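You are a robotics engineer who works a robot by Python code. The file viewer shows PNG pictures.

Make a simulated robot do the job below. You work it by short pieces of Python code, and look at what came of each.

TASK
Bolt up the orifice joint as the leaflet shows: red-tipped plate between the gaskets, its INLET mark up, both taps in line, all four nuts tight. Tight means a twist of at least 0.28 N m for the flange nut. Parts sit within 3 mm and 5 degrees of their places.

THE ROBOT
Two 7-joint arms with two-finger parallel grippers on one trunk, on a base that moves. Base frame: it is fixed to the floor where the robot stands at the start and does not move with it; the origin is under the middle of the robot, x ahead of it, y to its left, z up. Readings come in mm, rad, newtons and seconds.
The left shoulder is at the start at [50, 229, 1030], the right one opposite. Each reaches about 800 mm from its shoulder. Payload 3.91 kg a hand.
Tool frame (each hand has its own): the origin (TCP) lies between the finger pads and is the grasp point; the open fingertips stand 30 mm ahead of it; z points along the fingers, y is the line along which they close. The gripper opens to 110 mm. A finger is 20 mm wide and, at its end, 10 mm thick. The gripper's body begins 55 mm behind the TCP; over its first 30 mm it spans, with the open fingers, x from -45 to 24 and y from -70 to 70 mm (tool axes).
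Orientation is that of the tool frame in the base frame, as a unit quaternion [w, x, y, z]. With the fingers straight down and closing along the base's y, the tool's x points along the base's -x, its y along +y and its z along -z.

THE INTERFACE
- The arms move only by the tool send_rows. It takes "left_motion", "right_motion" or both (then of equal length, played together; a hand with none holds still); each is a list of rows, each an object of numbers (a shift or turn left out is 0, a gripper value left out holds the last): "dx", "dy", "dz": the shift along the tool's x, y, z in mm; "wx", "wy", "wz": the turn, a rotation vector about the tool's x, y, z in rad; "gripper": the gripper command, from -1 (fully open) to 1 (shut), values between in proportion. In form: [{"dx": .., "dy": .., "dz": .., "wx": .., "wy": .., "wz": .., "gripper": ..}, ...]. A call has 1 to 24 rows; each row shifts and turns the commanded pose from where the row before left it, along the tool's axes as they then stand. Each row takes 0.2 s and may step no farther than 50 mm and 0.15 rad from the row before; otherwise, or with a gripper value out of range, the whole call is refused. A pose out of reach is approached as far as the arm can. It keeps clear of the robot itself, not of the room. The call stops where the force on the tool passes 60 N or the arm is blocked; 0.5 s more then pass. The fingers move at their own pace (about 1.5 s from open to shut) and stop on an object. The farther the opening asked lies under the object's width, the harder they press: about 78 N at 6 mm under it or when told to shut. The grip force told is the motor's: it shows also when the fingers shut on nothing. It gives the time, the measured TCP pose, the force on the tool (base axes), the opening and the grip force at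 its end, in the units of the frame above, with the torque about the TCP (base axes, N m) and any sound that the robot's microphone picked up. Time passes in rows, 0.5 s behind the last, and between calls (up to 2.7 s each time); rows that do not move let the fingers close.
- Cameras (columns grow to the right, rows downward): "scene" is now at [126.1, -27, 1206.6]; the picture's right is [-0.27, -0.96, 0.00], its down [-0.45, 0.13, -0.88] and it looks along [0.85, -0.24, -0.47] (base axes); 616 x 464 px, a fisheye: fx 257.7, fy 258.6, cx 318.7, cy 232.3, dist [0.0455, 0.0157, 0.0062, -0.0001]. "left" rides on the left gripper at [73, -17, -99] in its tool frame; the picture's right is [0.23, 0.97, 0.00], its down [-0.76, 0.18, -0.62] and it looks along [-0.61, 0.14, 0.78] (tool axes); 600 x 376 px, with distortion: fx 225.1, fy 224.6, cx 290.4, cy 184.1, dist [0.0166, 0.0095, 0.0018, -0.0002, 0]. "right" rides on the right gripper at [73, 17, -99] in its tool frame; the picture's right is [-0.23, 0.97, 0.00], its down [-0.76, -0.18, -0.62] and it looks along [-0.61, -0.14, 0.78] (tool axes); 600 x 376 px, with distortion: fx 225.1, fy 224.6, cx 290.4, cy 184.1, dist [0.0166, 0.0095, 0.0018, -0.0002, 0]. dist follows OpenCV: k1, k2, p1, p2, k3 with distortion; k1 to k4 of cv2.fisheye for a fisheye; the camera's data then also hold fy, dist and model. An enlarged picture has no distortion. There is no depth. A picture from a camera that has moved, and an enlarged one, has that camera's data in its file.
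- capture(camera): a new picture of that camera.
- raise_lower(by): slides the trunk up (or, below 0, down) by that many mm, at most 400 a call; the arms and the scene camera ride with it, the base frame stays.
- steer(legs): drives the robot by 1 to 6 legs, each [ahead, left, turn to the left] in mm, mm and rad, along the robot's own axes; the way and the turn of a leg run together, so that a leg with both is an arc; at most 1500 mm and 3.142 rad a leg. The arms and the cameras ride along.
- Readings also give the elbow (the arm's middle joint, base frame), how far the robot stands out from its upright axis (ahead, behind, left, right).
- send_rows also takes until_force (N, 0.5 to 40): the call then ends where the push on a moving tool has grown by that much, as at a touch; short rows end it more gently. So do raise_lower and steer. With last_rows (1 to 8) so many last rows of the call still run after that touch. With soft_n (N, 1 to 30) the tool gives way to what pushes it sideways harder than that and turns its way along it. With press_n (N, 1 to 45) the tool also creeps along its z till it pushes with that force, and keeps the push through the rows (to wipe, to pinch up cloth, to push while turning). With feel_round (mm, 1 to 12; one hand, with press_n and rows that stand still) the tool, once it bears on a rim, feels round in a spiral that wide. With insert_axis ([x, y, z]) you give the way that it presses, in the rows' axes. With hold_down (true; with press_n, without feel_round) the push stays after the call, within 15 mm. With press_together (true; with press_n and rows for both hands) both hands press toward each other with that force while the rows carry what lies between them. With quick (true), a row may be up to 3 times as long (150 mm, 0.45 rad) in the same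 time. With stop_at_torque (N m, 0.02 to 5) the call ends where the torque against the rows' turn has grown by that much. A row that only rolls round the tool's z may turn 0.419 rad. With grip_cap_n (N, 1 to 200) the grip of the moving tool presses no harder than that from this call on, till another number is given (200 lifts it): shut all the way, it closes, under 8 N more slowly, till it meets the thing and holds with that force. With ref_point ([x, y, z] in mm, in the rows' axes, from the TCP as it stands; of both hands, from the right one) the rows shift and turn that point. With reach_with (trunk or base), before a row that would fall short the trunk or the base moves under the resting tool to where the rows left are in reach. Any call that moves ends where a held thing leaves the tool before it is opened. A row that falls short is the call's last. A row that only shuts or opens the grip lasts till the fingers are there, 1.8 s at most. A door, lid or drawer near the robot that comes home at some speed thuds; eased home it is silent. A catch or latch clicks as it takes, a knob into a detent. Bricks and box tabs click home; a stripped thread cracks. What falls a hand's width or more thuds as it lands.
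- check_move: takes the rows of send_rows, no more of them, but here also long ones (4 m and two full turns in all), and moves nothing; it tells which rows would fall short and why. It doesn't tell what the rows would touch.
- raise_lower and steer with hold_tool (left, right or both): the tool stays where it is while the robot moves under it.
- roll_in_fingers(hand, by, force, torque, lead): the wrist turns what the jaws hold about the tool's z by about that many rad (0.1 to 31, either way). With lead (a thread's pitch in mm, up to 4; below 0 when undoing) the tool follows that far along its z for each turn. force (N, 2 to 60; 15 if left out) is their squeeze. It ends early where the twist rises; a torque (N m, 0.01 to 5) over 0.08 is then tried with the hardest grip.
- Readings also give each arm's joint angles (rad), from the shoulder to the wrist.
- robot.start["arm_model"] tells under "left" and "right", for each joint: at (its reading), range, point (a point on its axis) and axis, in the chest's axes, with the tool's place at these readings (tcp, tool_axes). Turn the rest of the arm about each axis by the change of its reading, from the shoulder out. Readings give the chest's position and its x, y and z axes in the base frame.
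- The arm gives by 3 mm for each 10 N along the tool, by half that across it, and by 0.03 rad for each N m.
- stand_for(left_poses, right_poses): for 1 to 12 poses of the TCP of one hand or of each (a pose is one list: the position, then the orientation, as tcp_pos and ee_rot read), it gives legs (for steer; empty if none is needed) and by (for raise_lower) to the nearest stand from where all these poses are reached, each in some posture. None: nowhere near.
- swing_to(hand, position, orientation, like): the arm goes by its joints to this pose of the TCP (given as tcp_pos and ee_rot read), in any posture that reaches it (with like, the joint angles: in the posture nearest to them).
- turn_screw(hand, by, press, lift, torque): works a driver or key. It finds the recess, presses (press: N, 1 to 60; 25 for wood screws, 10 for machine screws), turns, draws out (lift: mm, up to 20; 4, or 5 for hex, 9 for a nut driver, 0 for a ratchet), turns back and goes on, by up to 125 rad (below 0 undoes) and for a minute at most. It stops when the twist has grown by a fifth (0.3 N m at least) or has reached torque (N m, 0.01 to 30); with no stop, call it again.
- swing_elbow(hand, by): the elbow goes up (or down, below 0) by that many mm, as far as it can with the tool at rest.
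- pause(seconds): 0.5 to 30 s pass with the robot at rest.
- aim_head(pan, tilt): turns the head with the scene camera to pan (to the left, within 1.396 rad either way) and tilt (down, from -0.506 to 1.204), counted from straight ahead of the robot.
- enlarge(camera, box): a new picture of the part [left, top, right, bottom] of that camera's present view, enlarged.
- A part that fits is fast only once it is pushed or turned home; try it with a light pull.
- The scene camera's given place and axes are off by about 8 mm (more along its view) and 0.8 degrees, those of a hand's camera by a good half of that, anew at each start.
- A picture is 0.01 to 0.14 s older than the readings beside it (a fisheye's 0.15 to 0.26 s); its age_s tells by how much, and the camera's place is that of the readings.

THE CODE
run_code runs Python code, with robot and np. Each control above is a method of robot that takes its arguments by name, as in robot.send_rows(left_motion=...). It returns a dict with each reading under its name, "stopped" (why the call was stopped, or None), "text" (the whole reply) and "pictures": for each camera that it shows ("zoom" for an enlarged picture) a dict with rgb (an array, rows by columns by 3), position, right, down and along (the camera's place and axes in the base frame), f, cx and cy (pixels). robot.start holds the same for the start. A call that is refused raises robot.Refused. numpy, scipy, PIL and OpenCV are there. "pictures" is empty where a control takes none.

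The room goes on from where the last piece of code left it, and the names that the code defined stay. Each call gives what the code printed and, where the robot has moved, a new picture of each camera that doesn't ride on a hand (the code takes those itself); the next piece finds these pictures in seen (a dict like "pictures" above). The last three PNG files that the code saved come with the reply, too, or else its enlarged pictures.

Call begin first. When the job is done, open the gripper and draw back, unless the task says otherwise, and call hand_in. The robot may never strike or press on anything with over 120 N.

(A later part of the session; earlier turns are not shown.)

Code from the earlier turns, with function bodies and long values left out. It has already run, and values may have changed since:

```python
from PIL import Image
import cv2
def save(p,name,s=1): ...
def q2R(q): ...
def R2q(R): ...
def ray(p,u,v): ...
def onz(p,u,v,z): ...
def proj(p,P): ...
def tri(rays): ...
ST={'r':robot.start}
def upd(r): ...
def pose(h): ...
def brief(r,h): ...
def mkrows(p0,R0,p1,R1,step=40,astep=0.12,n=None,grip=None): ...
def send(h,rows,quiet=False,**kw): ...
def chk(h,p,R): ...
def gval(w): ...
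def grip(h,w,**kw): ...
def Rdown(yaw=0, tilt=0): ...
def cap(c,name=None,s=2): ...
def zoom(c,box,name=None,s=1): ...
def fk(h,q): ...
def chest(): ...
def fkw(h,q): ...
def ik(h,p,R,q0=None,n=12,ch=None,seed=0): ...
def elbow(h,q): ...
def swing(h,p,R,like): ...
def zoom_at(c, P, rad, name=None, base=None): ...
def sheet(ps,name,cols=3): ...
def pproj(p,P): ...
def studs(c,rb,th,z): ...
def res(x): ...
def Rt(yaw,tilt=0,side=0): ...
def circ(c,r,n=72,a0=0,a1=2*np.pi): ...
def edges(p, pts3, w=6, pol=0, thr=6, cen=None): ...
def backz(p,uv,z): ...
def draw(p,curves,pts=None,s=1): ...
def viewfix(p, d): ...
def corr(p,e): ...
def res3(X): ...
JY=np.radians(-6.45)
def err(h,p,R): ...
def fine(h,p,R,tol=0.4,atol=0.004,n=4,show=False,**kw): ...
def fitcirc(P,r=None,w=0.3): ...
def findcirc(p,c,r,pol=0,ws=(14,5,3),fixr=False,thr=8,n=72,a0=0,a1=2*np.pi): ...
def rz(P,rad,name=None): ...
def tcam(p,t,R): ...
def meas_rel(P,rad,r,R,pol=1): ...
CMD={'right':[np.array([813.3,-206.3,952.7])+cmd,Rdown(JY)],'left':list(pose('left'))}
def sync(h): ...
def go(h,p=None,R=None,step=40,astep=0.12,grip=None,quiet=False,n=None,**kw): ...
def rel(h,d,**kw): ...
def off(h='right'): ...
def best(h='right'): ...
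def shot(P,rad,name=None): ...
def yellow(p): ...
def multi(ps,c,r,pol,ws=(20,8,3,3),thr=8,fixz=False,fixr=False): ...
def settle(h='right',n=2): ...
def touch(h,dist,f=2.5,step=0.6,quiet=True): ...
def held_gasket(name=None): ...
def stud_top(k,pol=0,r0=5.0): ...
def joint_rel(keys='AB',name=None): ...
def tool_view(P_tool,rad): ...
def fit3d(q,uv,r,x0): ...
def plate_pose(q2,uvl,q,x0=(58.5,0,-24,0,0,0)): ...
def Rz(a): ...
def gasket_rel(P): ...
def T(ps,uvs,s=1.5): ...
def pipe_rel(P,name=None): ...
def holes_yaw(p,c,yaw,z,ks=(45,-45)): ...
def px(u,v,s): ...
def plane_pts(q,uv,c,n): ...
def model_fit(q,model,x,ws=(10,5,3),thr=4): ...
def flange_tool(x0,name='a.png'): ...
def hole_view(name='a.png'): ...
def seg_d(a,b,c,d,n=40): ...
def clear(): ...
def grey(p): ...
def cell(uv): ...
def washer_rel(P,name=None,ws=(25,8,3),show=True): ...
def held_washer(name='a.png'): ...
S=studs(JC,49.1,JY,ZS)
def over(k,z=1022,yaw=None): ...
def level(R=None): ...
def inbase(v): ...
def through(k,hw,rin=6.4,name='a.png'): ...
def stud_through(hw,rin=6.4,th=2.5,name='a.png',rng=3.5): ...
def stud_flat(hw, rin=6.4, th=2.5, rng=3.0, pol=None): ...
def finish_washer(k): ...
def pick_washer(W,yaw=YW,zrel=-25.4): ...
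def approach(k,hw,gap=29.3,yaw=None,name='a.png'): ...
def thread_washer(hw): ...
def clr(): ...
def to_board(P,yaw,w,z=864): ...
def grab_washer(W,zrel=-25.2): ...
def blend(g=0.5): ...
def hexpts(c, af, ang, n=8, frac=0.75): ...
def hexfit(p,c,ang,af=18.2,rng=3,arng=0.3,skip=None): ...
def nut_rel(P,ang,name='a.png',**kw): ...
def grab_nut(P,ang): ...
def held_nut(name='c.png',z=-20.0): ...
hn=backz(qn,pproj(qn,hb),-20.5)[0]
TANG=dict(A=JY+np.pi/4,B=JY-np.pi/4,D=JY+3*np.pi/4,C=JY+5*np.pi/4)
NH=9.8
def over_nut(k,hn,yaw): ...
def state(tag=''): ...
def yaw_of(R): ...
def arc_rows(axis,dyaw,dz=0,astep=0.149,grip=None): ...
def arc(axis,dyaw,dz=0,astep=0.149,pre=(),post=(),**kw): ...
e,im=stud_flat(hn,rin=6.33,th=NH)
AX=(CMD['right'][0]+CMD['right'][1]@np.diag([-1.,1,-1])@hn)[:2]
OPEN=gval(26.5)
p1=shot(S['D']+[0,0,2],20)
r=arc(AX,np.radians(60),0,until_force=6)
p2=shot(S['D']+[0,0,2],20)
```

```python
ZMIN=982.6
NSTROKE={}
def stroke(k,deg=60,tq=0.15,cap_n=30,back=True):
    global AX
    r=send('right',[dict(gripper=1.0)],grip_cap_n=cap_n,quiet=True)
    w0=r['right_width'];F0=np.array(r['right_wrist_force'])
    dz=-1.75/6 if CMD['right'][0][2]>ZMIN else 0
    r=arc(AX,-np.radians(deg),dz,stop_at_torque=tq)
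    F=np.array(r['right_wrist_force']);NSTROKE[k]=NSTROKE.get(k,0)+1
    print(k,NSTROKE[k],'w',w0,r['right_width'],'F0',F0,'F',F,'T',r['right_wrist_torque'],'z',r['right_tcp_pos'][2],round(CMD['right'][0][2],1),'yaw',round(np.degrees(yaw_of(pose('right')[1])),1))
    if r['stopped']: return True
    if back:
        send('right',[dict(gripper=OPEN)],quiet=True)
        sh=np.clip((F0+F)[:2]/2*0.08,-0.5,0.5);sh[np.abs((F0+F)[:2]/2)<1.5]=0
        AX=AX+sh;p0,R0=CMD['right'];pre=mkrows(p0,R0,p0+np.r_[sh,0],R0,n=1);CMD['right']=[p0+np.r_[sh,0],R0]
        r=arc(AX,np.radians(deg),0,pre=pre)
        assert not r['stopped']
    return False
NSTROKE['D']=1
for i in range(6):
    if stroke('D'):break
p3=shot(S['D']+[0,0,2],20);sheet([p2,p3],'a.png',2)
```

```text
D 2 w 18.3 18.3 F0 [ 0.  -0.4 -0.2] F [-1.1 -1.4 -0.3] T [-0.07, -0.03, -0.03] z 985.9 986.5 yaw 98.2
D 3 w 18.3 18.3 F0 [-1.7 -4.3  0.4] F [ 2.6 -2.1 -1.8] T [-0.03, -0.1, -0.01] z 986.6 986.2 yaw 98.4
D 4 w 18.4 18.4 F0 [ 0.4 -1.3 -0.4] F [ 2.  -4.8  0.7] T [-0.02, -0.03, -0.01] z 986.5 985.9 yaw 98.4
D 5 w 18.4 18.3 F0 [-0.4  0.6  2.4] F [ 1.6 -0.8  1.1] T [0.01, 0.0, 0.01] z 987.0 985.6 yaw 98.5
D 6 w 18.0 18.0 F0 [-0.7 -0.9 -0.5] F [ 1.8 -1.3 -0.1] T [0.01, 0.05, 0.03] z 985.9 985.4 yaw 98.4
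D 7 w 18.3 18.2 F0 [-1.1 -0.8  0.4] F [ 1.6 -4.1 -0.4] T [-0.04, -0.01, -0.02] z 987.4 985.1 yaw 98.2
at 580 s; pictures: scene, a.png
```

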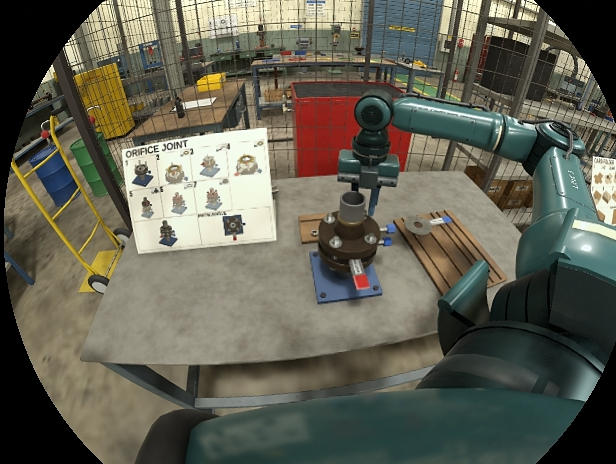

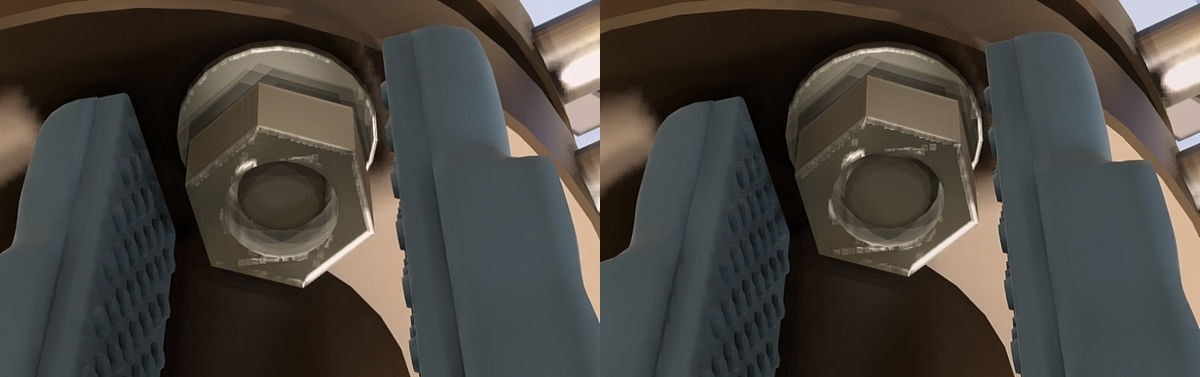

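```python
for i in range(22):
    if stroke('D'):break
state();p4=shot(S['D']+[0,0,2],20);sheet([p3,p4],'a.png',2)
```

```text
D 8 w 18.2 18.2 F0 [ 2.9 -0.4 -0.5] F [ 2.1 -3.6  0.5] T [-0.1, -0.14, 0.01] z 986.8 984.8 yaw 98.6
D 9 w 18.2 18.2 F0 [ 0.1 -0.7  0. ] F [ 3.6 -2.4  1.1] T [-0.07, 0.0, 0.03] z 987.3 984.5 yaw 98.5
D 10 w 18.2 18.2 F0 [0.9 0.7 0.3] F [ 2.2 -0.4  0.5] T [-0.04, -0.07, 0.01] z 985.4 984.2 yaw 98.4
D 11 w 18.2 18.2 F0 [ 0.  -1.5 -0.4] F [3.  1.7 0.2] T [0.03, -0.04, -0.01] z 985.0 983.9 yaw 98.3
D 12 w 17.9 17.9 F0 [-1.4 -2.8 -0.7] F [ 3.1 -1.7  0.4] T [0.03, 0.0, -0.01] z 987.3 983.6 yaw 98.2
D 13 w 18.3 18.2 F0 [-1.  -2.   0.9] F [ 3.3 -2.  -0.3] T [-0.1, -0.17, 0.01] z 987.0 983.3 yaw 98.4
D 14 w 18.1 18.1 F0 [-0.6 -0.3  2.3] F [2.7 2.6 2.2] T [0.07, -0.04, 0.04] z 986.9 983.0 yaw 98.4
D 15 w 18.2 18.1 F0 [ 0.1 -0.1 -0.4] F [ 2.3  1.1 -0.1] T [-0.04, 0.01, 0.02] z 987.1 982.7 yaw 98.2
D 16 w 18.3 18.3 F0 [0.8 0.6 0.2] F [3.4 2.2 0.3] T [0.0, 0.01, 0.03] z 987.8 982.4 yaw 98.3
D 17 w 18.3 18.3 F0 [ 0.4  0.5 -0.9] F [ 2.1 -0.6  0. ] T [0.0, 0.0, -0.02] z 986.3 982.4 yaw 98.3
D 18 w 18.4 18.4 F0 [-0.3 -1.9  0.2] F [ 4.4  1.  -0.3] T [-0.05, -0.07, 0.02] z 986.5 982.4 yaw 98.6
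D 19 w 18.0 18.0 F0 [-0.6  0.4  0.1] F [3.2 3.7 0.1] T [0.03, -0.01, 0.02] z 986.9 982.4 yaw 98.4
D 20 w 18.1 18.1 F0 [ 0.6 -0.7  0.1] F [ 4.1  0.8 -0.1] T [0.0, -0.01, 0.01] z 986.3 982.4 yaw 98.2
D 21 w 18.1 18.1 F0 [-0.6 -2.5  0. ] F [ 3.2 -2.2 -1.8] T [0.01, -0.02, 0.03] z 985.9 982.4 yaw 98.0
D 22 w 18.1 18.1 F0 [-0.2 -0.1  0.1] F [3.3 1.8 1.2] T [0.01, -0.09, 0.06] z 986.6 982.4 yaw 98.4
ARC STOP: stopped in row 8 (right hand): the torque grew by the amount asked; the commanded pose is now the measured one []
D 23 w 18.0 18.0 F0 [-0.6 -0.8 -0.3] F [ 0.4  1.  -0.3] T [0.05, -0.02, -0.08] z 986.5 986.5 yaw 109.4
 F [0.87 0.76 0.02] T [0.06, 0.01, -0.02] read [ 844.2 -246.3  986.5] cmd [ 844.2 -246.3  986.5] w 18.0
at 671 s; pictures: scene, a.png
```

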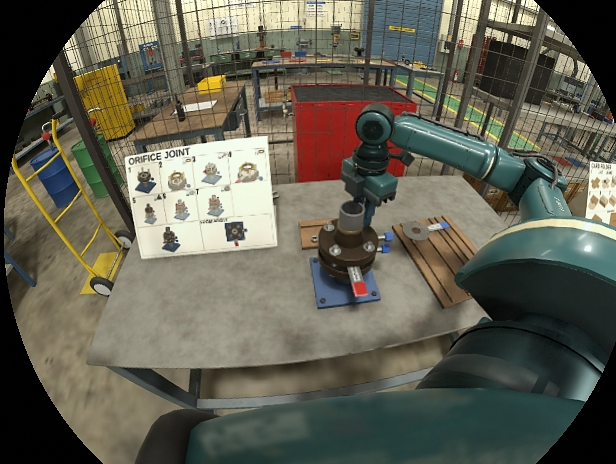

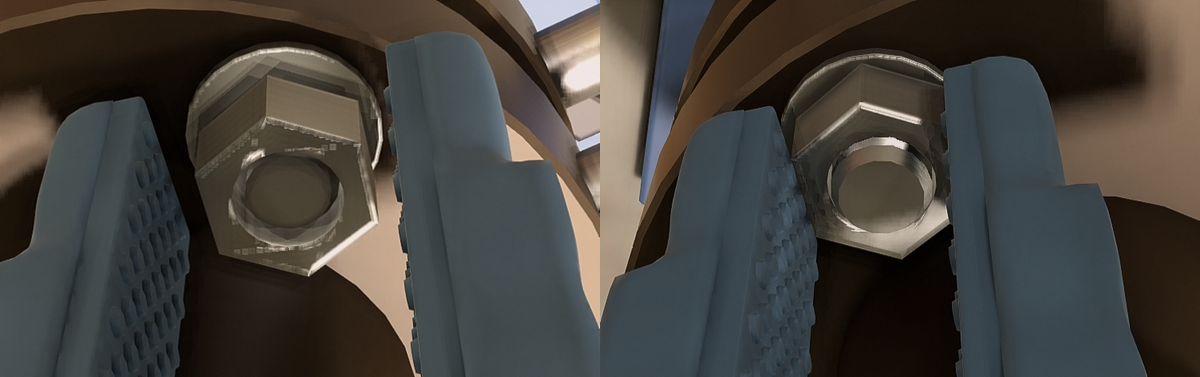

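```python
print(ST['r']['chest position']);clear()
SNUG={'D':yaw_of(pose('right')[1])}
send('right',[dict(gripper=OPEN)],quiet=True)
rel('right',[0,0,40],step=10,quiet=True)
go('right',[850,-245,1085],Rdown(JY+np.radians(150)),quiet=True)
N2=np.array([951.5,-253.2,823.0]);ang=np.radians(57.7)
to_board(N2,ang+np.pi/2,28,z=866);level()
d,a,af,c=nut_rel(N2,ang)
cap('right','b.png')
```

```text
[338.4, -46.0, 1171.0]
q [1.166, 1.307, -1.087, 1.95, 1.506, -1.686, -0.93] elbow [658.3, -484.3, 1143.5] forearm axis to pipe 161.0
q [1.353, 1.021, -1.271, 1.316, 1.429, -1.653, -1.936] elbow [722.7, -419.2, 1119.4] forearm axis to pipe 168.0
elbow None
cmd-read [1.  1.9 0.4] [1. 2. 2.]
q [2.046, 0.915, -2.389, 1.316, 1.97, -1.246, -1.99] elbow [726.8, -395.9, 1227.2] forearm axis to pipe 189.0
q [1.826, 0.948, -2.204, 1.288, 1.845, -1.213, -1.963] elbow [733.5, -400.0, 1190.3] forearm axis to pipe 160.0
cmd-read [ 0.2 -0.3  0. ] [4. 1. 2.]
q [1.765, 1.005, -2.171, 1.398, 1.759, -1.166, -1.883] elbow [725.4, -415.0, 1170.1] forearm axis to pipe 133.0
nut [ 951.82 -254.26  823.  ] rel [  0.42  -1.26 -43.05] flat normal 58.3 af 18.3 score 0.126
at 684 s; pictures: scene, a.png, b.png
```

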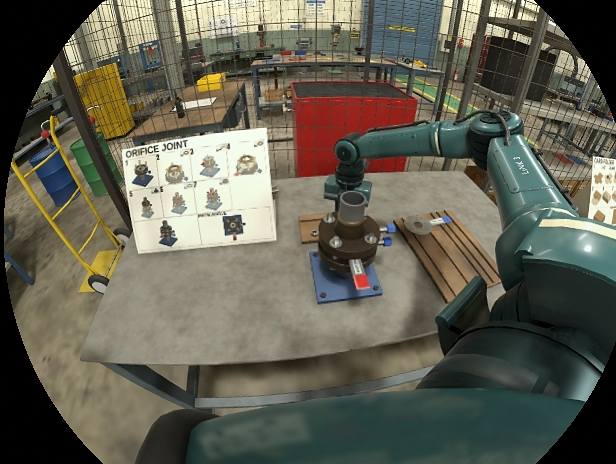

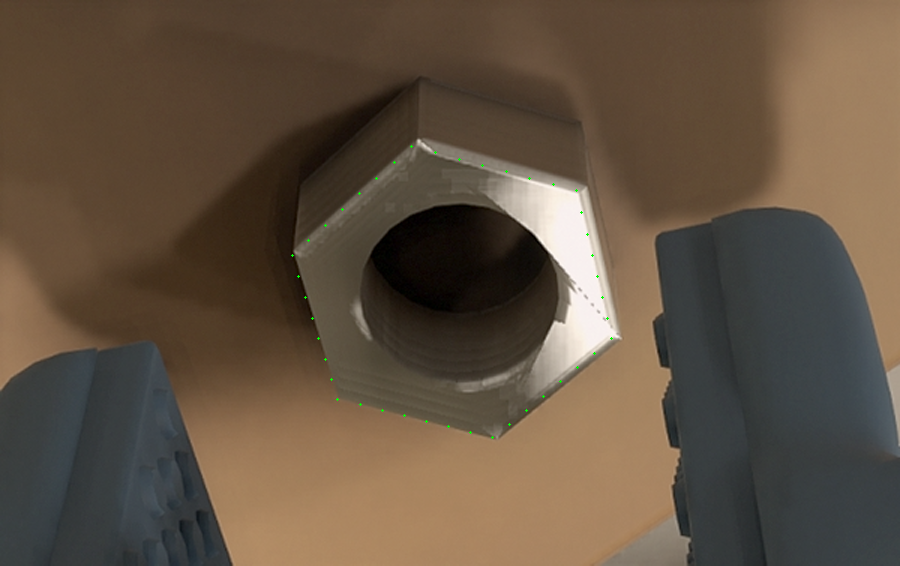

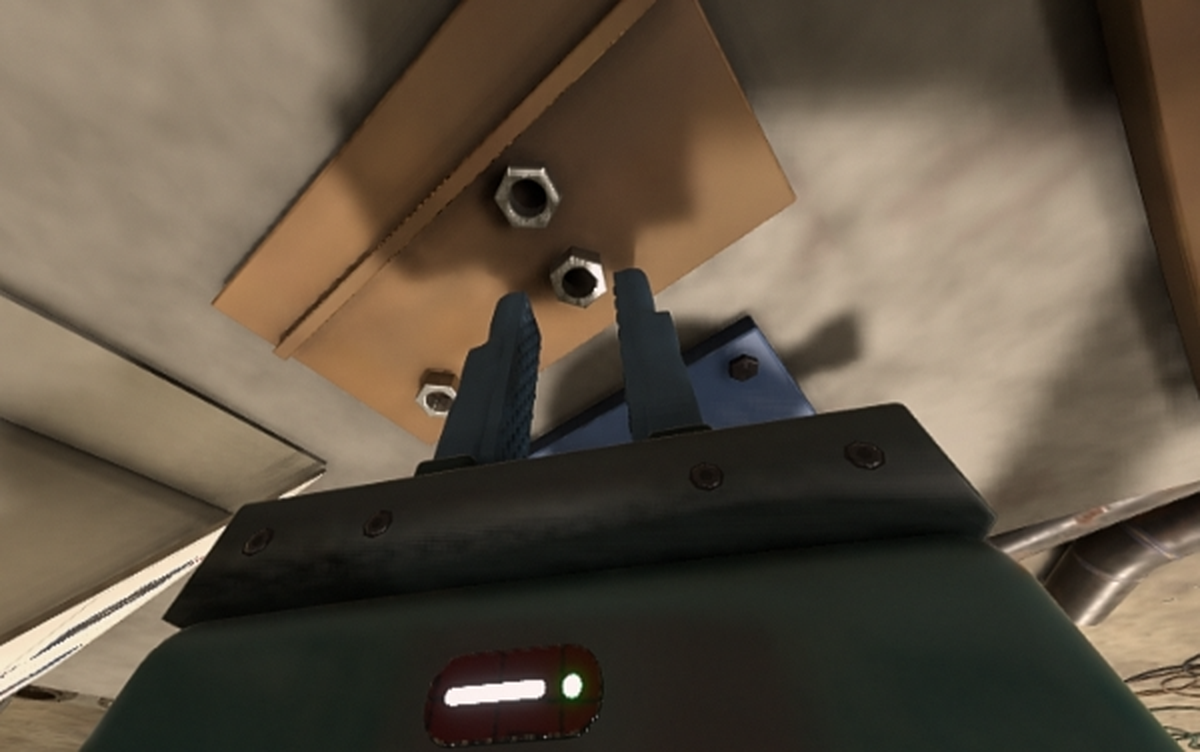

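```python
grab_nut(c,a)
hn,hb,qn=held_nut(z=-20.4)
hn=hb.copy();assert abs(hn[1]+0.35)<0.5 and 2<hn[0]<6
over_nut('B',hn,TANG['B']+np.radians(30))
e,im=stud_flat(hn,rin=6.33,th=NH);Image.fromarray(cv2.resize(im,None,fx=1.5,fy=1.5)).save('b.png')
```

```text
nut [ 951.85 -254.31  823.  ] rel [  0.45  -1.31 -43.05] flat normal 59.0 af 18.35 score 0.126
nut [ 952.34 -254.07  823.  ] rel [ -2.67   1.71 -43.2 ] flat normal 57.8 af 18.34 score 0.125
touch read [ 954.5 -255.7  842.7] cmd [ 954.45 -255.92  842.7 ] F [-0.1, -0.4, -0.4] stopped in row 15 (right hand): the forc
nut [ 951.03 -253.53  823.  ] rel [ -2.79   2.18 -20.45] flat normal 57.2 af 18.23 score 0.102
[ -0.22   0.64 -20.46]
right p [ 953.3 -255.6  842.6] x [0.858, -0.514, -0.001] z [0.001, 0.004, -1.0] F [0.2, -0.2, 0.0] T [0.01, 0.0, -0.02] w 18.2 gf 38.2 stop: None t 693.3
held nut [  3.29  -1.05 -20.4 ] 89.9 18.14 bore [  3.27  -0.33 -20.4 ] 6.33 0.01
cmd-read [ 0.99 -0.35 -0.42] [ 2.  2. -4.]
q [2.283, 1.103, -2.138, 2.135, 1.873, -1.487, 1.667] elbow [678.0, -447.6, 1242.6] forearm axis to pipe 205.0
stud [  4.06  -1.92 -70.89] 4.97 0.03 e [ 1.1  -0.38]
cmd-read [ 0.35 -0.98  1.29] [ 2.  2. -4.]
None
stud minus part [  0.6   -0.6  -10.95] score 3.39 read [ 779.6 -165.1  992.2] F [0.5, -0.3, 0.7]
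at 709 s; pictures: scene, c.png, a.png, b.png
```

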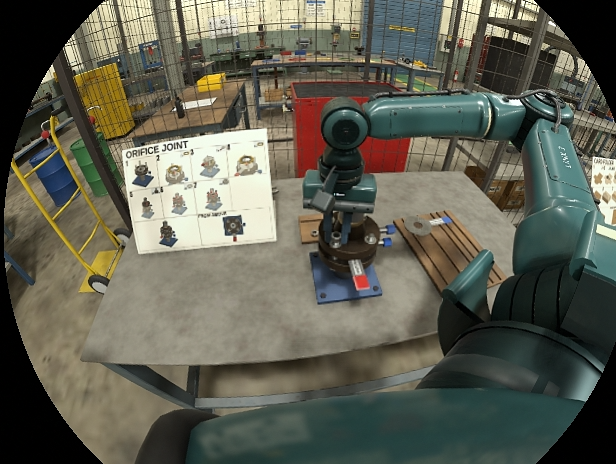

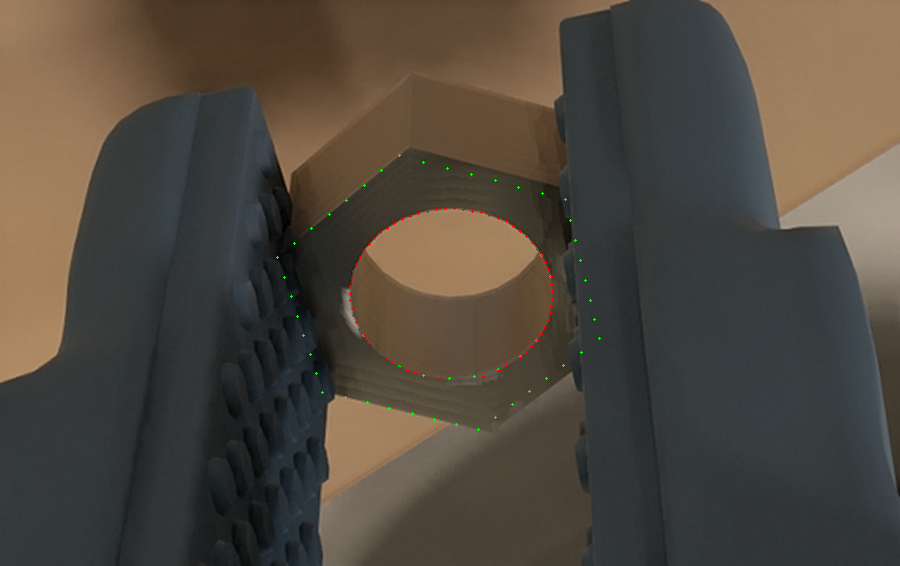

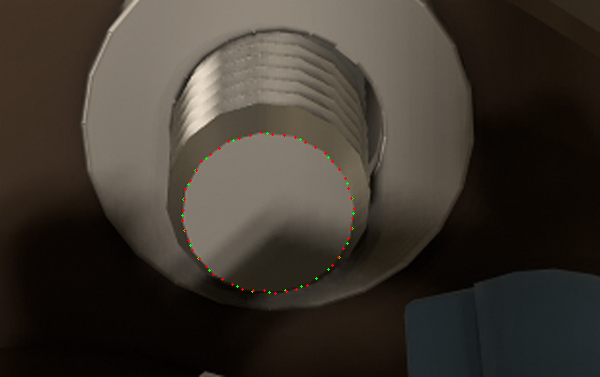

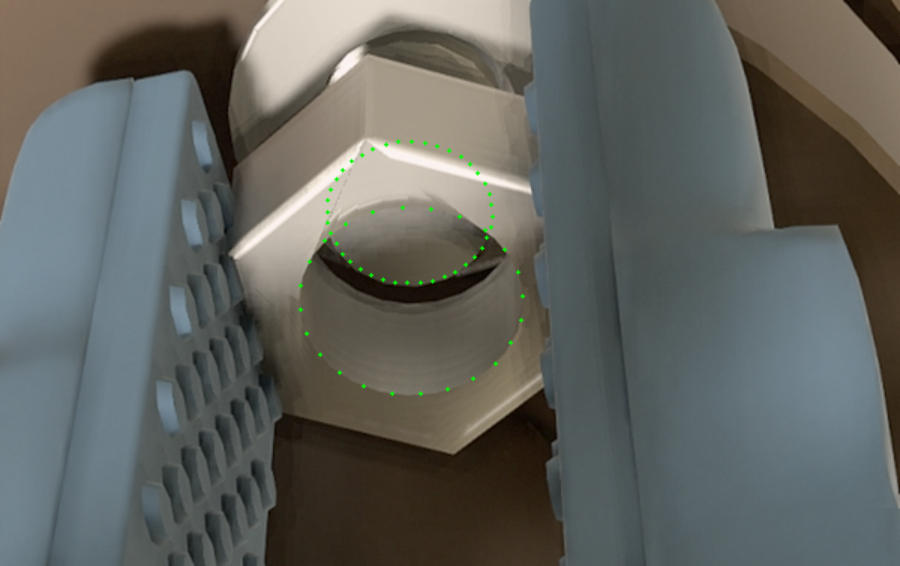

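```python
def seat_nut(hn):
    ims=[]
    for i in range(10):
        e,im=stud_flat(hn,rin=6.33,th=NH);ims.append(im)
        if e[2]>-7.3:break
        if np.hypot(*e[:2])>0.7:
            rel('right',[0.5*e[0],0.5*e[1],0.3 if e[2]>-10 else 0],quiet=True);settle()
        else:
            r=touch('right',5,f=3,step=0.8)
    assert e[2]>-7.3
    for i in range(10):
        F=state('seat')
        if F[2]>3.3:break
        sh=np.clip(F[:2]*0.12,-.6,.6)*(np.abs(F[:2])>1.5)
        rel('right',[sh[0],sh[1],-1.0],quiet=True)
    e,im=stud_flat(hn,rin=6.33,th=NH);ims.append(im);sheet(ims,'b.png',3)
    return e
def first_turn(k,hn,deg=60):
    global AX
    AX=(CMD['right'][0]+CMD['right'][1]@np.diag([-1.,1,-1])@hn)[:2];print(AX,S[k])
    r=arc(AX,-np.radians(deg),-0.29,astep=0.1,stop_at_torque=0.2);F=state('turned');NSTROKE[k]=1
    assert not r['stopped']
    z0=CMD['right'][0][2];ok=False
    for i in range(5):
        sh=np.clip(F[:2]*0.1,-.6,.6)*(np.abs(F[:2])>1.5)
        rel('right',[sh[0],sh[1],1.0],quiet=True);F=state('pull')
        if F[2]<-2.5:ok=True;break
    rel('right',[0,0,F[2]*0.45 if ok else z0-CMD['right'][0][2]],quiet=True);state()
    AX=(CMD['right'][0]+CMD['right'][1]@np.diag([-1.,1,-1])@hn)[:2]
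    return ok
e=seat_nut(hn)
if e[2]>-6.5: print('caught',first_turn('B',hn))
```

```text
stud minus part [  0.6   -0.6  -10.95] score 3.35 read [ 779.6 -165.1  992.2] F [0.5, -0.3, 0.7]
stud minus part [  0.6   -0.6  -10.95] score 3.12 read [ 779.6 -165.   992.2] F [-0.5, -0.3, -0.8]
stud minus part [ -0.4    0.9  -11.35] score 2.61 read [ 779.7 -166.4  993. ] F [0.0, -0.9, 0.4]
stud minus part [ -0.5   0.8 -11.3] score 2.52 read [ 779.7 -166.3  992.9] F [-0.3, -1.0, 0.0]
stud minus part [  0.3  -0.5 -11.3] score 2.92 read [ 779.2 -165.9  992.9] F [-0.4, 0.1, 0.1]
touch read [ 779.3 -167.   985.5] cmd [ 780.1  -165.83  985.5 ] F [-1.9, -0.5, -0.1] stopped in row 7 (right hand): the force
stud minus part [ 0.2 -0.1 -3.6] score 2.56 read [ 779.3 -167.   985.5] F [-1.9, -0.5, -0.1]
seat F [-2.59  0.82 -0.2 ] T [-0.01, 0.09, 0.0] read [ 779.3 -167.   985.5] cmd [ 780.1  -165.83  985.5 ] w 18.2
seat F [-2.74  1.01  1.61] T [0.01, 0.07, -0.01] read [ 779.3 -167.   985.5] cmd [ 779.79 -165.83  984.5 ] w 18.2
seat F [-0.53 -0.49  2.26] T [-0.02, 0.06, 0.03] read [ 779.2 -167.   985.5] cmd [ 779.46 -165.83  983.5 ] w 18.2
seat F [-0.27 -0.7   4.97] T [-0.02, 0.1, 0.02] read [ 779.2 -167.   985.5] cmd [ 779.46 -165.83  982.5 ] w 18.2
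stud minus part [ 0.1 -0.5 -2.1] score 3.1 read [ 779.2 -167.   985.5] F [-0.3, -1.2, 5.1]
[ 782.39 -167.33] [ 782.64 -167.5   961.5 ]
turned F [-1.37 -3.8   5.52] T [-0.01, 0.01, 0.01] read [ 781.3 -163.1  986.8] cmd [ 782.22 -164.05  982.21] w 18.2
pull F [-0.5  -0.62  2.93] T [-0.02, 0.01, 0.03] read [ 781.3 -163.2  986.8] cmd [ 782.22 -164.43  983.21] w 18.2
pull F [-0.32 -0.15 -0.02] T [0.0, -0.03, -0.04] read [ 781.3 -163.2  986.8] cmd [ 782.22 -164.43  984.21] w 18.2
pull F [-0.1   0.27 -2.63] T [0.03, -0.03, -0.01] read [ 781.3 -163.2  986.8] cmd [ 782.22 -164.43  985.21] w 18.2
 F [-0.98 -0.12 -0.57] T [0.03, 0.03, -0.02] read [ 781.3 -163.2  986.8] cmd [ 782.22 -164.43  984.03] w 18.2
caught True
at 727 s; pictures: scene, b.png
```

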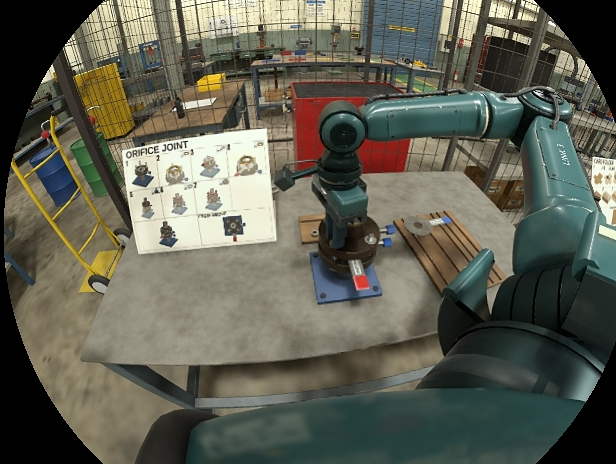

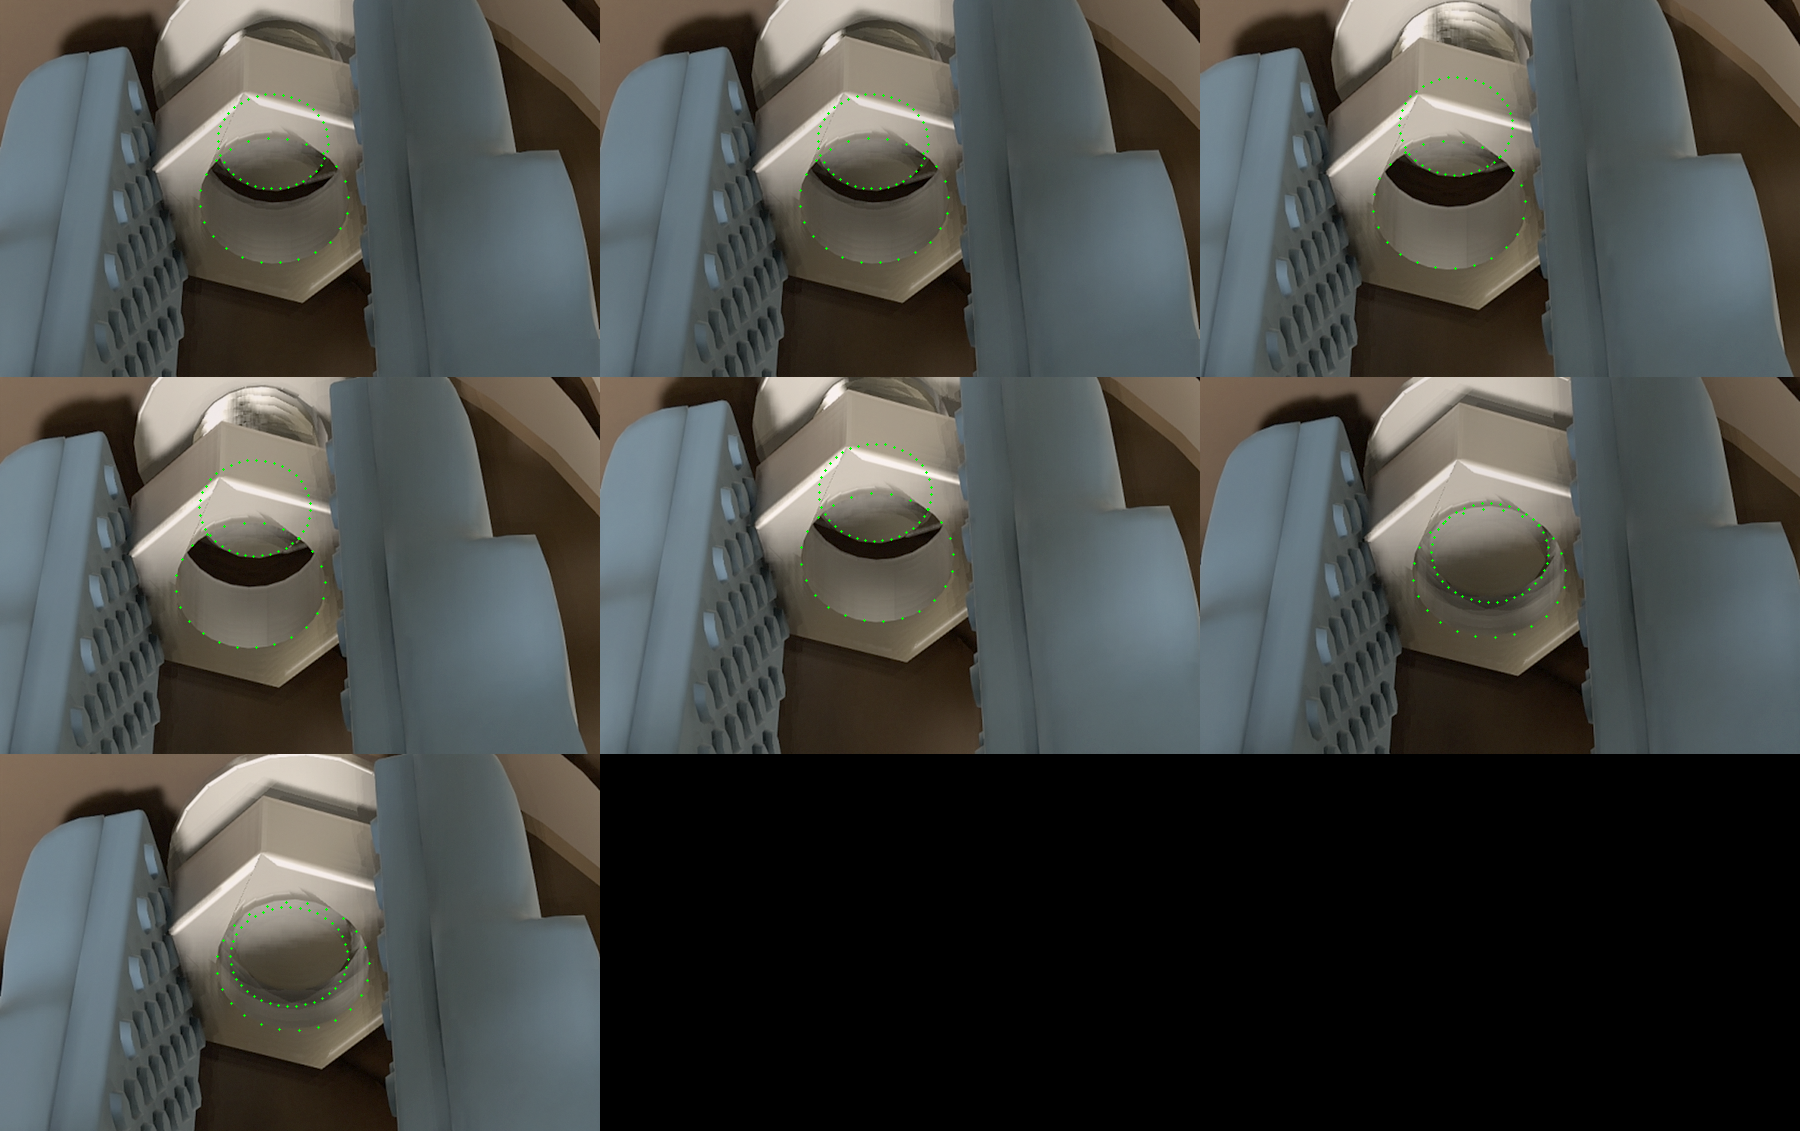

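```python
def stroke(k,deg=60,tq=0.15,cap_n=30):
    global AX
    r=send('right',[dict(gripper=1.0)],grip_cap_n=cap_n,quiet=True)
    w0=r['right_width'];F0=np.array(r['right_wrist_force']);z0=r['right_tcp_pos'][2]
    r=arc(AX,-np.radians(deg),0,stop_at_torque=tq)
    F=np.array(r['right_wrist_force']);NSTROKE[k]=NSTROKE.get(k,0)+1
    print(k,NSTROKE[k],'w',w0,r['right_width'],'F0',F0,'F',F,'T',r['right_wrist_torque'],'z',z0,r['right_tcp_pos'][2],'yaw',round(np.degrees(yaw_of(pose('right')[1])),1))
    if r['stopped']: return True
    swing_back(k,deg,(F0+F)/2,(z0+r['right_tcp_pos'][2])/2)
    return False
def swing_back(k,deg,Fm,zread):
    global AX
    send('right',[dict(gripper=OPEN)],quiet=True)
    sh=np.clip(Fm[:2]*0.08,-0.5,0.5)*(np.abs(Fm[:2])>1.5)
    zt=max(983.3,987.0-0.29*NSTROKE[k]);dz=float(np.clip(0.5*(zt-zread),-0.7,0.7))
    AX=AX+sh;p0,R0=CMD['right'];p0=p0.copy();p0[2]=zread;p1=p0+np.r_[sh,dz]
    pre=mkrows(p0,R0,p1,R0,n=1);CMD['right']=[p1,R0]
    r=arc(AX,np.radians(deg),0,pre=pre)
    assert not r['stopped']
swing_back('B',60,np.zeros(3),986.3)
p1=shot(S['B']+[0,0,2],20)
for i in range(28):
    if stroke('B'):break
state();p4=shot(S['B']+[0,0,2],20);sheet([p1,p4],'a.png',2)
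```

```text
B 2 w 18.4 18.4 F0 [-1.   0.1  1.5] F [-3.1  1.5 -0.4] T [0.01, 0.0, 0.01] z 986.3 984.3 yaw -81.6
B 3 w 18.1 18.2 F0 [-0.1 -0.2 -0.3] F [-2.   1.7  0.5] T [0.04, 0.09, 0.05] z 986.6 986.4 yaw -81.5
B 4 w 18.5 18.3 F0 [ 0.5 -0.3  0.4] F [0.8 0.3 1.2] T [-0.01, 0.01, 0.05] z 988.3 986.7 yaw -81.4
B 5 w 18.2 18.2 F0 [0.9 2.9 1.2] F [-3.8  4.9 -0.2] T [0.04, 0.01, -0.02] z 985.4 985.7 yaw -81.2
B 6 w 18.4 18.2 F0 [ 0.4  0.5 -0.9] F [-1.8  1.   0.8] T [-0.02, 0.02, -0.02] z 985.0 986.1 yaw -81.6
B 7 w 18.4 18.2 F0 [ 1.5  2.2 -0.9] F [-2.   2.6  0. ] T [0.01, 0.02, 0.0] z 985.8 986.3 yaw -81.4
B 8 w 18.2 18.4 F0 [0.9 4.4 0.6] F [-5.3  0.1 -0.8] T [0.03, 0.02, 0.01] z 986.1 985.1 yaw -81.2
B 9 w 18.3 18.3 F0 [1.3 3.1 0.5] F [-4.6 -1.8  0.4] T [0.04, -0.01, 0.0] z 985.1 984.6 yaw -81.2
B 10 w 18.3 18.3 F0 [ 0.5  3.1 -0.1] F [-4.8 -1.5  0.7] T [0.06, 0.02, -0.01] z 985.0 985.3 yaw -81.4
B 11 w 18.1 18.1 F0 [0.6 3.6 0.7] F [-2.8  1.4  0.4] T [0.04, -0.06, 0.01] z 985.8 982.7 yaw -81.5
B 12 w 18.3 18.3 F0 [0.5 2.6 0.3] F [-5.2  0.4 -0.5] T [0.05, 0.02, 0.01] z 983.7 983.4 yaw -81.4
B 13 w 18.1 18.0 F0 [1.1 3.  0. ] F [-3.1  1.5  0.5] T [0.08, 0.19, 0.03] z 983.6 983.1 yaw -81.4
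B 14 w 18.2 18.2 F0 [0.5 3.8 0.2] F [-1.8 -2.2  0.9] T [0.02, -0.03, 0.0] z 983.5 983.2 yaw -81.4
B 15 w 18.2 18.2 F0 [ 0.8  6.5 -0.4] F [-4.7 -1.7  0.2] T [0.02, -0.08, 0.01] z 982.4 982.2 yaw -81.2
B 16 w 18.3 18.4 F0 [ 1.1  5.3 -1. ] F [-6.9  2.1  0.2] T [0.03, 0.05, 0.03] z 984.0 983.6 yaw -81.3
B 17 w 18.5 18.0 F0 [ 0.4  2.4 -0.6] F [-5.2  0.  -0.4] T [0.0, 0.04, 0.04] z 983.6 983.3 yaw -81.5
B 18 w 18.3 18.3 F0 [1.1 3.5 0.2] F [-5.9 -0.3  0.4] T [0.04, 0.01, 0.04] z 984.2 983.9 yaw -81.4
B 19 w 18.3 18.3 F0 [ 0.7  3.6 -0.4] F [-6.8 -2.6  1.1] T [-0.12, 0.07, 0.03] z 983.2 982.9 yaw -81.6
B 20 w 18.1 18.1 F0 [ 0.8  5.1 -0.1] F [-4.9 -0.5 -0.7] T [0.01, 0.01, 0.01] z 984.4 984.1 yaw -81.5
B 21 w 18.1 18.5 F0 [1.2 5.6 0.2] F [-5.2 -0.9  2.9] T [0.05, 0.16, 0.06] z 983.6 983.5 yaw -81.4
B 22 w 18.1 18.1 F0 [ 1.3  4.8 -0.7] F [-6.4  2.7  0.3] T [0.11, 0.18, 0.13] z 982.4 982.1 yaw -80.8
ARC STOP: stopped in row 5 (right hand): the torque grew by the amount asked; the commanded pose is now the measured one []
B 23 w 18.3 18.3 F0 [0.9 2.8 0.2] F [-0.2 -0.2  0. ] T [0.08, 0.04, -0.09] z 983.7 983.6 yaw -52.0
 F [-0.03 -0.26 -0.03] T [0.02, -0.01, -0.01] read [ 782.7 -167.8  983.6] cmd [ 782.7 -167.8  983.6] w 18.3
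at 858 s; pictures: scene, a.png
```

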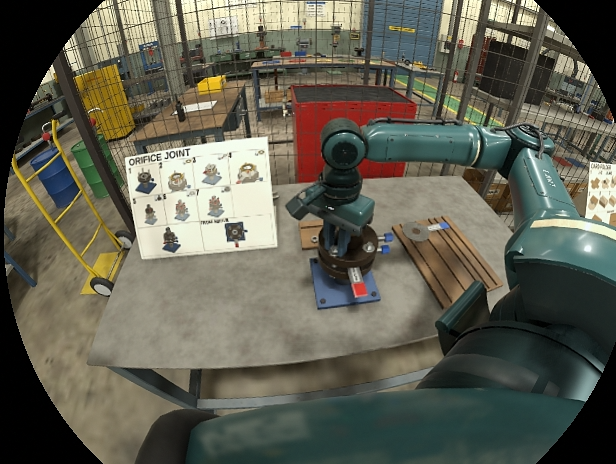

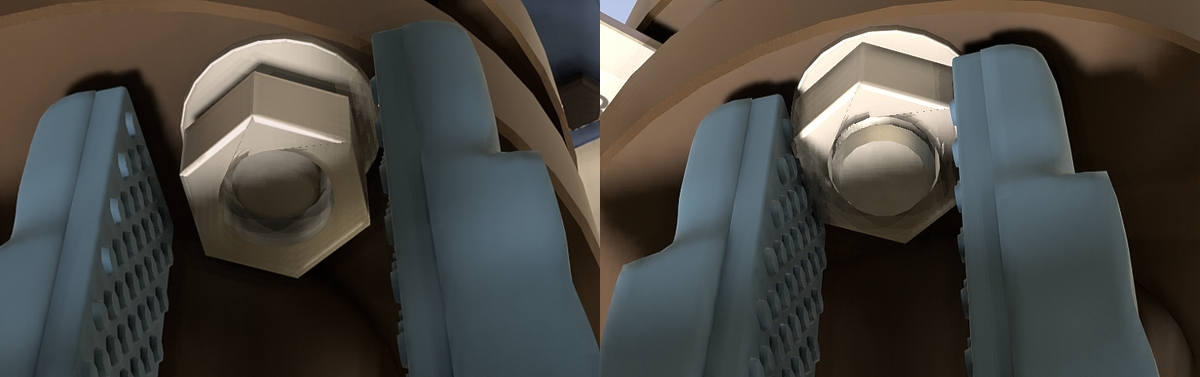

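```python
SNUG['B']=yaw_of(pose('right')[1])
send('right',[dict(gripper=OPEN)],quiet=True)
rel('right',[0,0,40],step=10,quiet=True)
go('right',[782,-168,1085],Rdown(JY-np.pi/4),quiet=True)
go('right',[880,-220,1090],Rdown(JY+np.pi/2),step=35,astep=0.14,quiet=True)
N3=np.array([984.5,-263.5,823.0]);ang=np.radians(73)
to_board(N3,JY+np.pi,28,z=866);level()
d,a,af,c=nut_rel(N3,ang)
p=shot(c+[5,0,0],32);save(p,'b.png',1.5)
```

```text
q [1.522, 1.019, -1.524, 1.25, 1.545, -1.562, -2.436] elbow [725.0, -414.2, 1140.5] forearm axis to pipe 178.0
elbow None
cmd-read [-1.2 -1.1  0.3] [-2.  4. -7.]
q [2.039, 0.89, -2.416, 1.248, 2.014, -1.237, -2.506] elbow [730.9, -392.9, 1230.6] forearm axis to pipe 197.0
q [1.831, 0.934, -2.222, 1.236, 1.876, -1.213, -2.471] elbow [734.2, -394.7, 1190.4] forearm axis to pipe 166.0
cmd-read [-0.8 -1.9 -1.1] [-2.  4. -7.]
q [1.73, 0.927, -2.175, 1.203, 1.848, -1.166, -2.477] elbow [738.9, -393.1, 1168.4] forearm axis to pipe 151.0
nut [ 984.02 -264.85  823.  ] rel [ -0.88  -2.25 -43.6 ] flat normal 73.5 af 18.08 score 0.122
at 875 s; pictures: scene, a.png, b.png
```

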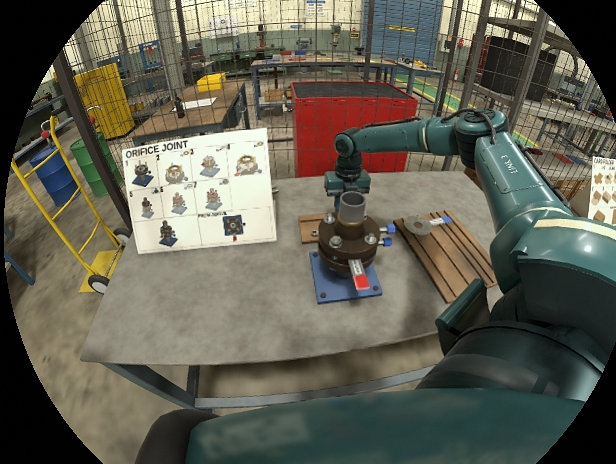

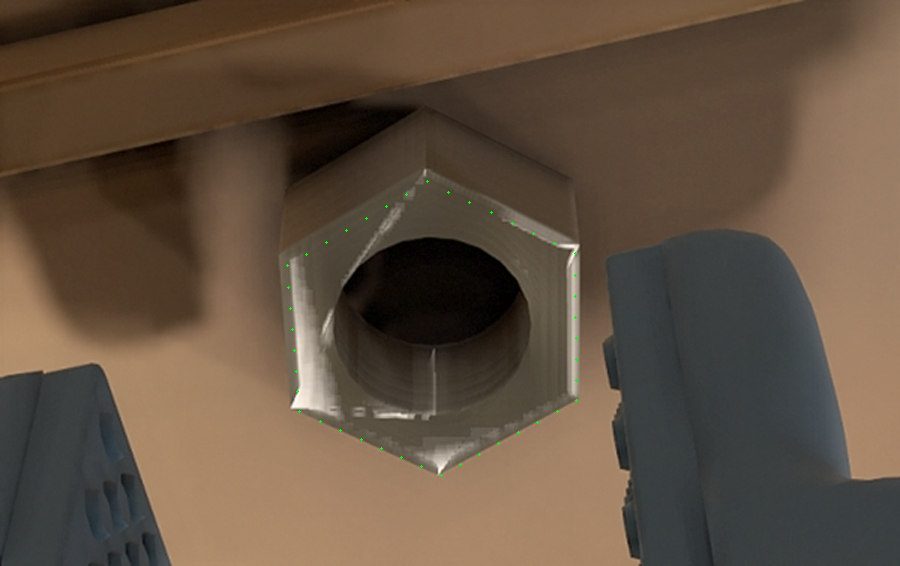

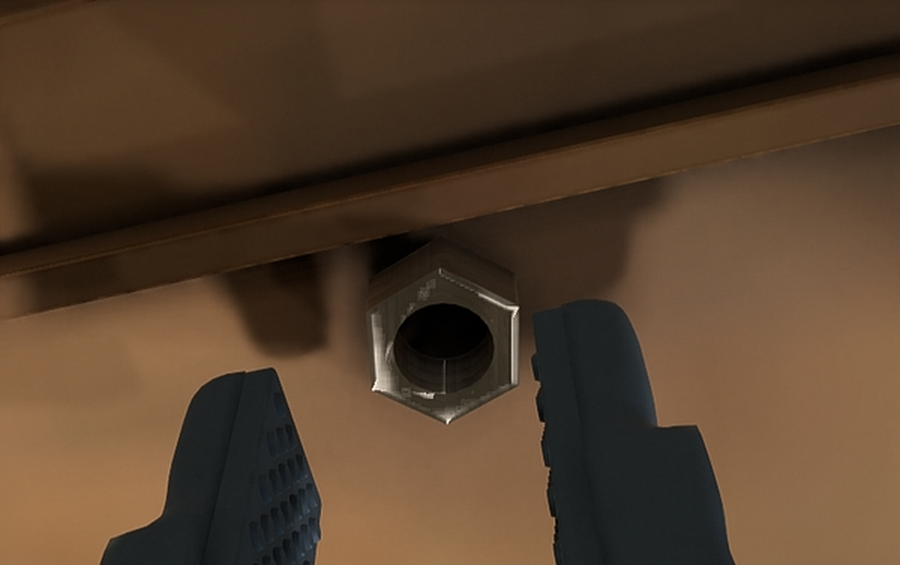

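```python
cn=backz(p,px(444,347,1.5),823)[0]
for uv in ((100,302),(450,225),(800,146)):
    print(Rz(-JY)@(backz(p,px(*uv,1.5),818.7)[0]-cn))
print(cn-p['tcp'][0])
```

```text
[13.43 41.25 -4.3 ]
[13.6  -3.79 -4.3 ]
[ 13.99 -45.55  -4.3 ]
[ -0.11  -2.38 -43.6 ]
at 875 s; pictures: none, as the robot has not moved
```

```python
d=cn-p['tcp'][0]
rel('right',[d[0],d[1],0],quiet=True);settle()
d,a,af,c=nut_rel(cn,a,rng=2,arng=0.08)
r=rel('right',[0.7*d[0],0.7*d[1],d[2]+27],step=2,until_force=3,quiet=True);settle();assert not r['stopped']
d,a,af,c=nut_rel(cn,a,rng=2,arng=0.08)
if np.hypot(*d[:2])>1: rel('right',[0.7*d[0],0.7*d[1],0],quiet=True);settle()
r=touch('right',12,f=2.5,step=0.5)
assert CMD['right'][0][2]<844.5
rel('right',[0,0,1.6],quiet=True);settle()
d,a,af,c=nut_rel(cn,a,rng=2,arng=0.08)
r=send('right',[dict(gripper=1.0)],grip_cap_n=40,quiet=True);settle(n=3);brief(ST['r'],'right')
rel('right',[0,0,25],step=4,quiet=True);settle()
def held_nut(name='c.png',z=-20.4,x0=3):
    q=tool_view([-x0,0,22],17);c,a,af,s=hexfit(q,np.array([x0,-0.4,z]),np.pi/2,rng=2,arng=0.08)
    c2,r2,m2,uv=findcirc(q,c,6.3,0,ws=(12,5,3),thr=3)
    p2=dict(q);p2['rgb']=(255*(q['rgb']/255.)**0.75).astype(np.uint8)
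    Image.fromarray(draw(p2,[hexpts(c,af,a,8,1.0)[0],circ(c2,r2,24)],uv,s=1.5)).save(name)
    print('held nut',c,round(np.degrees(a),1),round(af,2),'bore',c2,round(r2,2),round(m2,2));return c,c2,q
hn,hb,qn=held_nut(x0=0.5)
```

```text
nut [ 984.45 -265.06  823.  ] rel [ -0.19   0.29 -43.1 ] flat normal 73.3 af 18.19 score 0.125
nut [ 983.5  -264.31  823.  ] rel [ -1.22   0.48 -27.1 ] flat normal 72.6 af 18.36 score 0.108
touch read [ 983.1 -264.   842.8] cmd [ 983.37 -265.36  842.8 ] F [-0.2, 1.0, 0.5] stopped in row 20 (right hand): the forc
nut [ 984.13 -264.9   823.  ] rel [  0.54  -0.22 -21.2 ] flat normal 73.3 af 18.12 score 0.1
right p [ 984.1 -264.5  844.2] x [0.994, -0.106, -0.004] z [-0.004, 0.002, -1.0] F [-0.7, 0.5, 0.0] T [-0.05, 0.0, -0.01] w 18.3 gf 38.1 stop: None t 887.0
held nut [ -0.88  -0.2  -20.4 ] 91.3 18.45 bore [ -0.84  -0.13 -20.4 ] 6.27 0.02
at 889 s; pictures: scene, a.png, c.png
```

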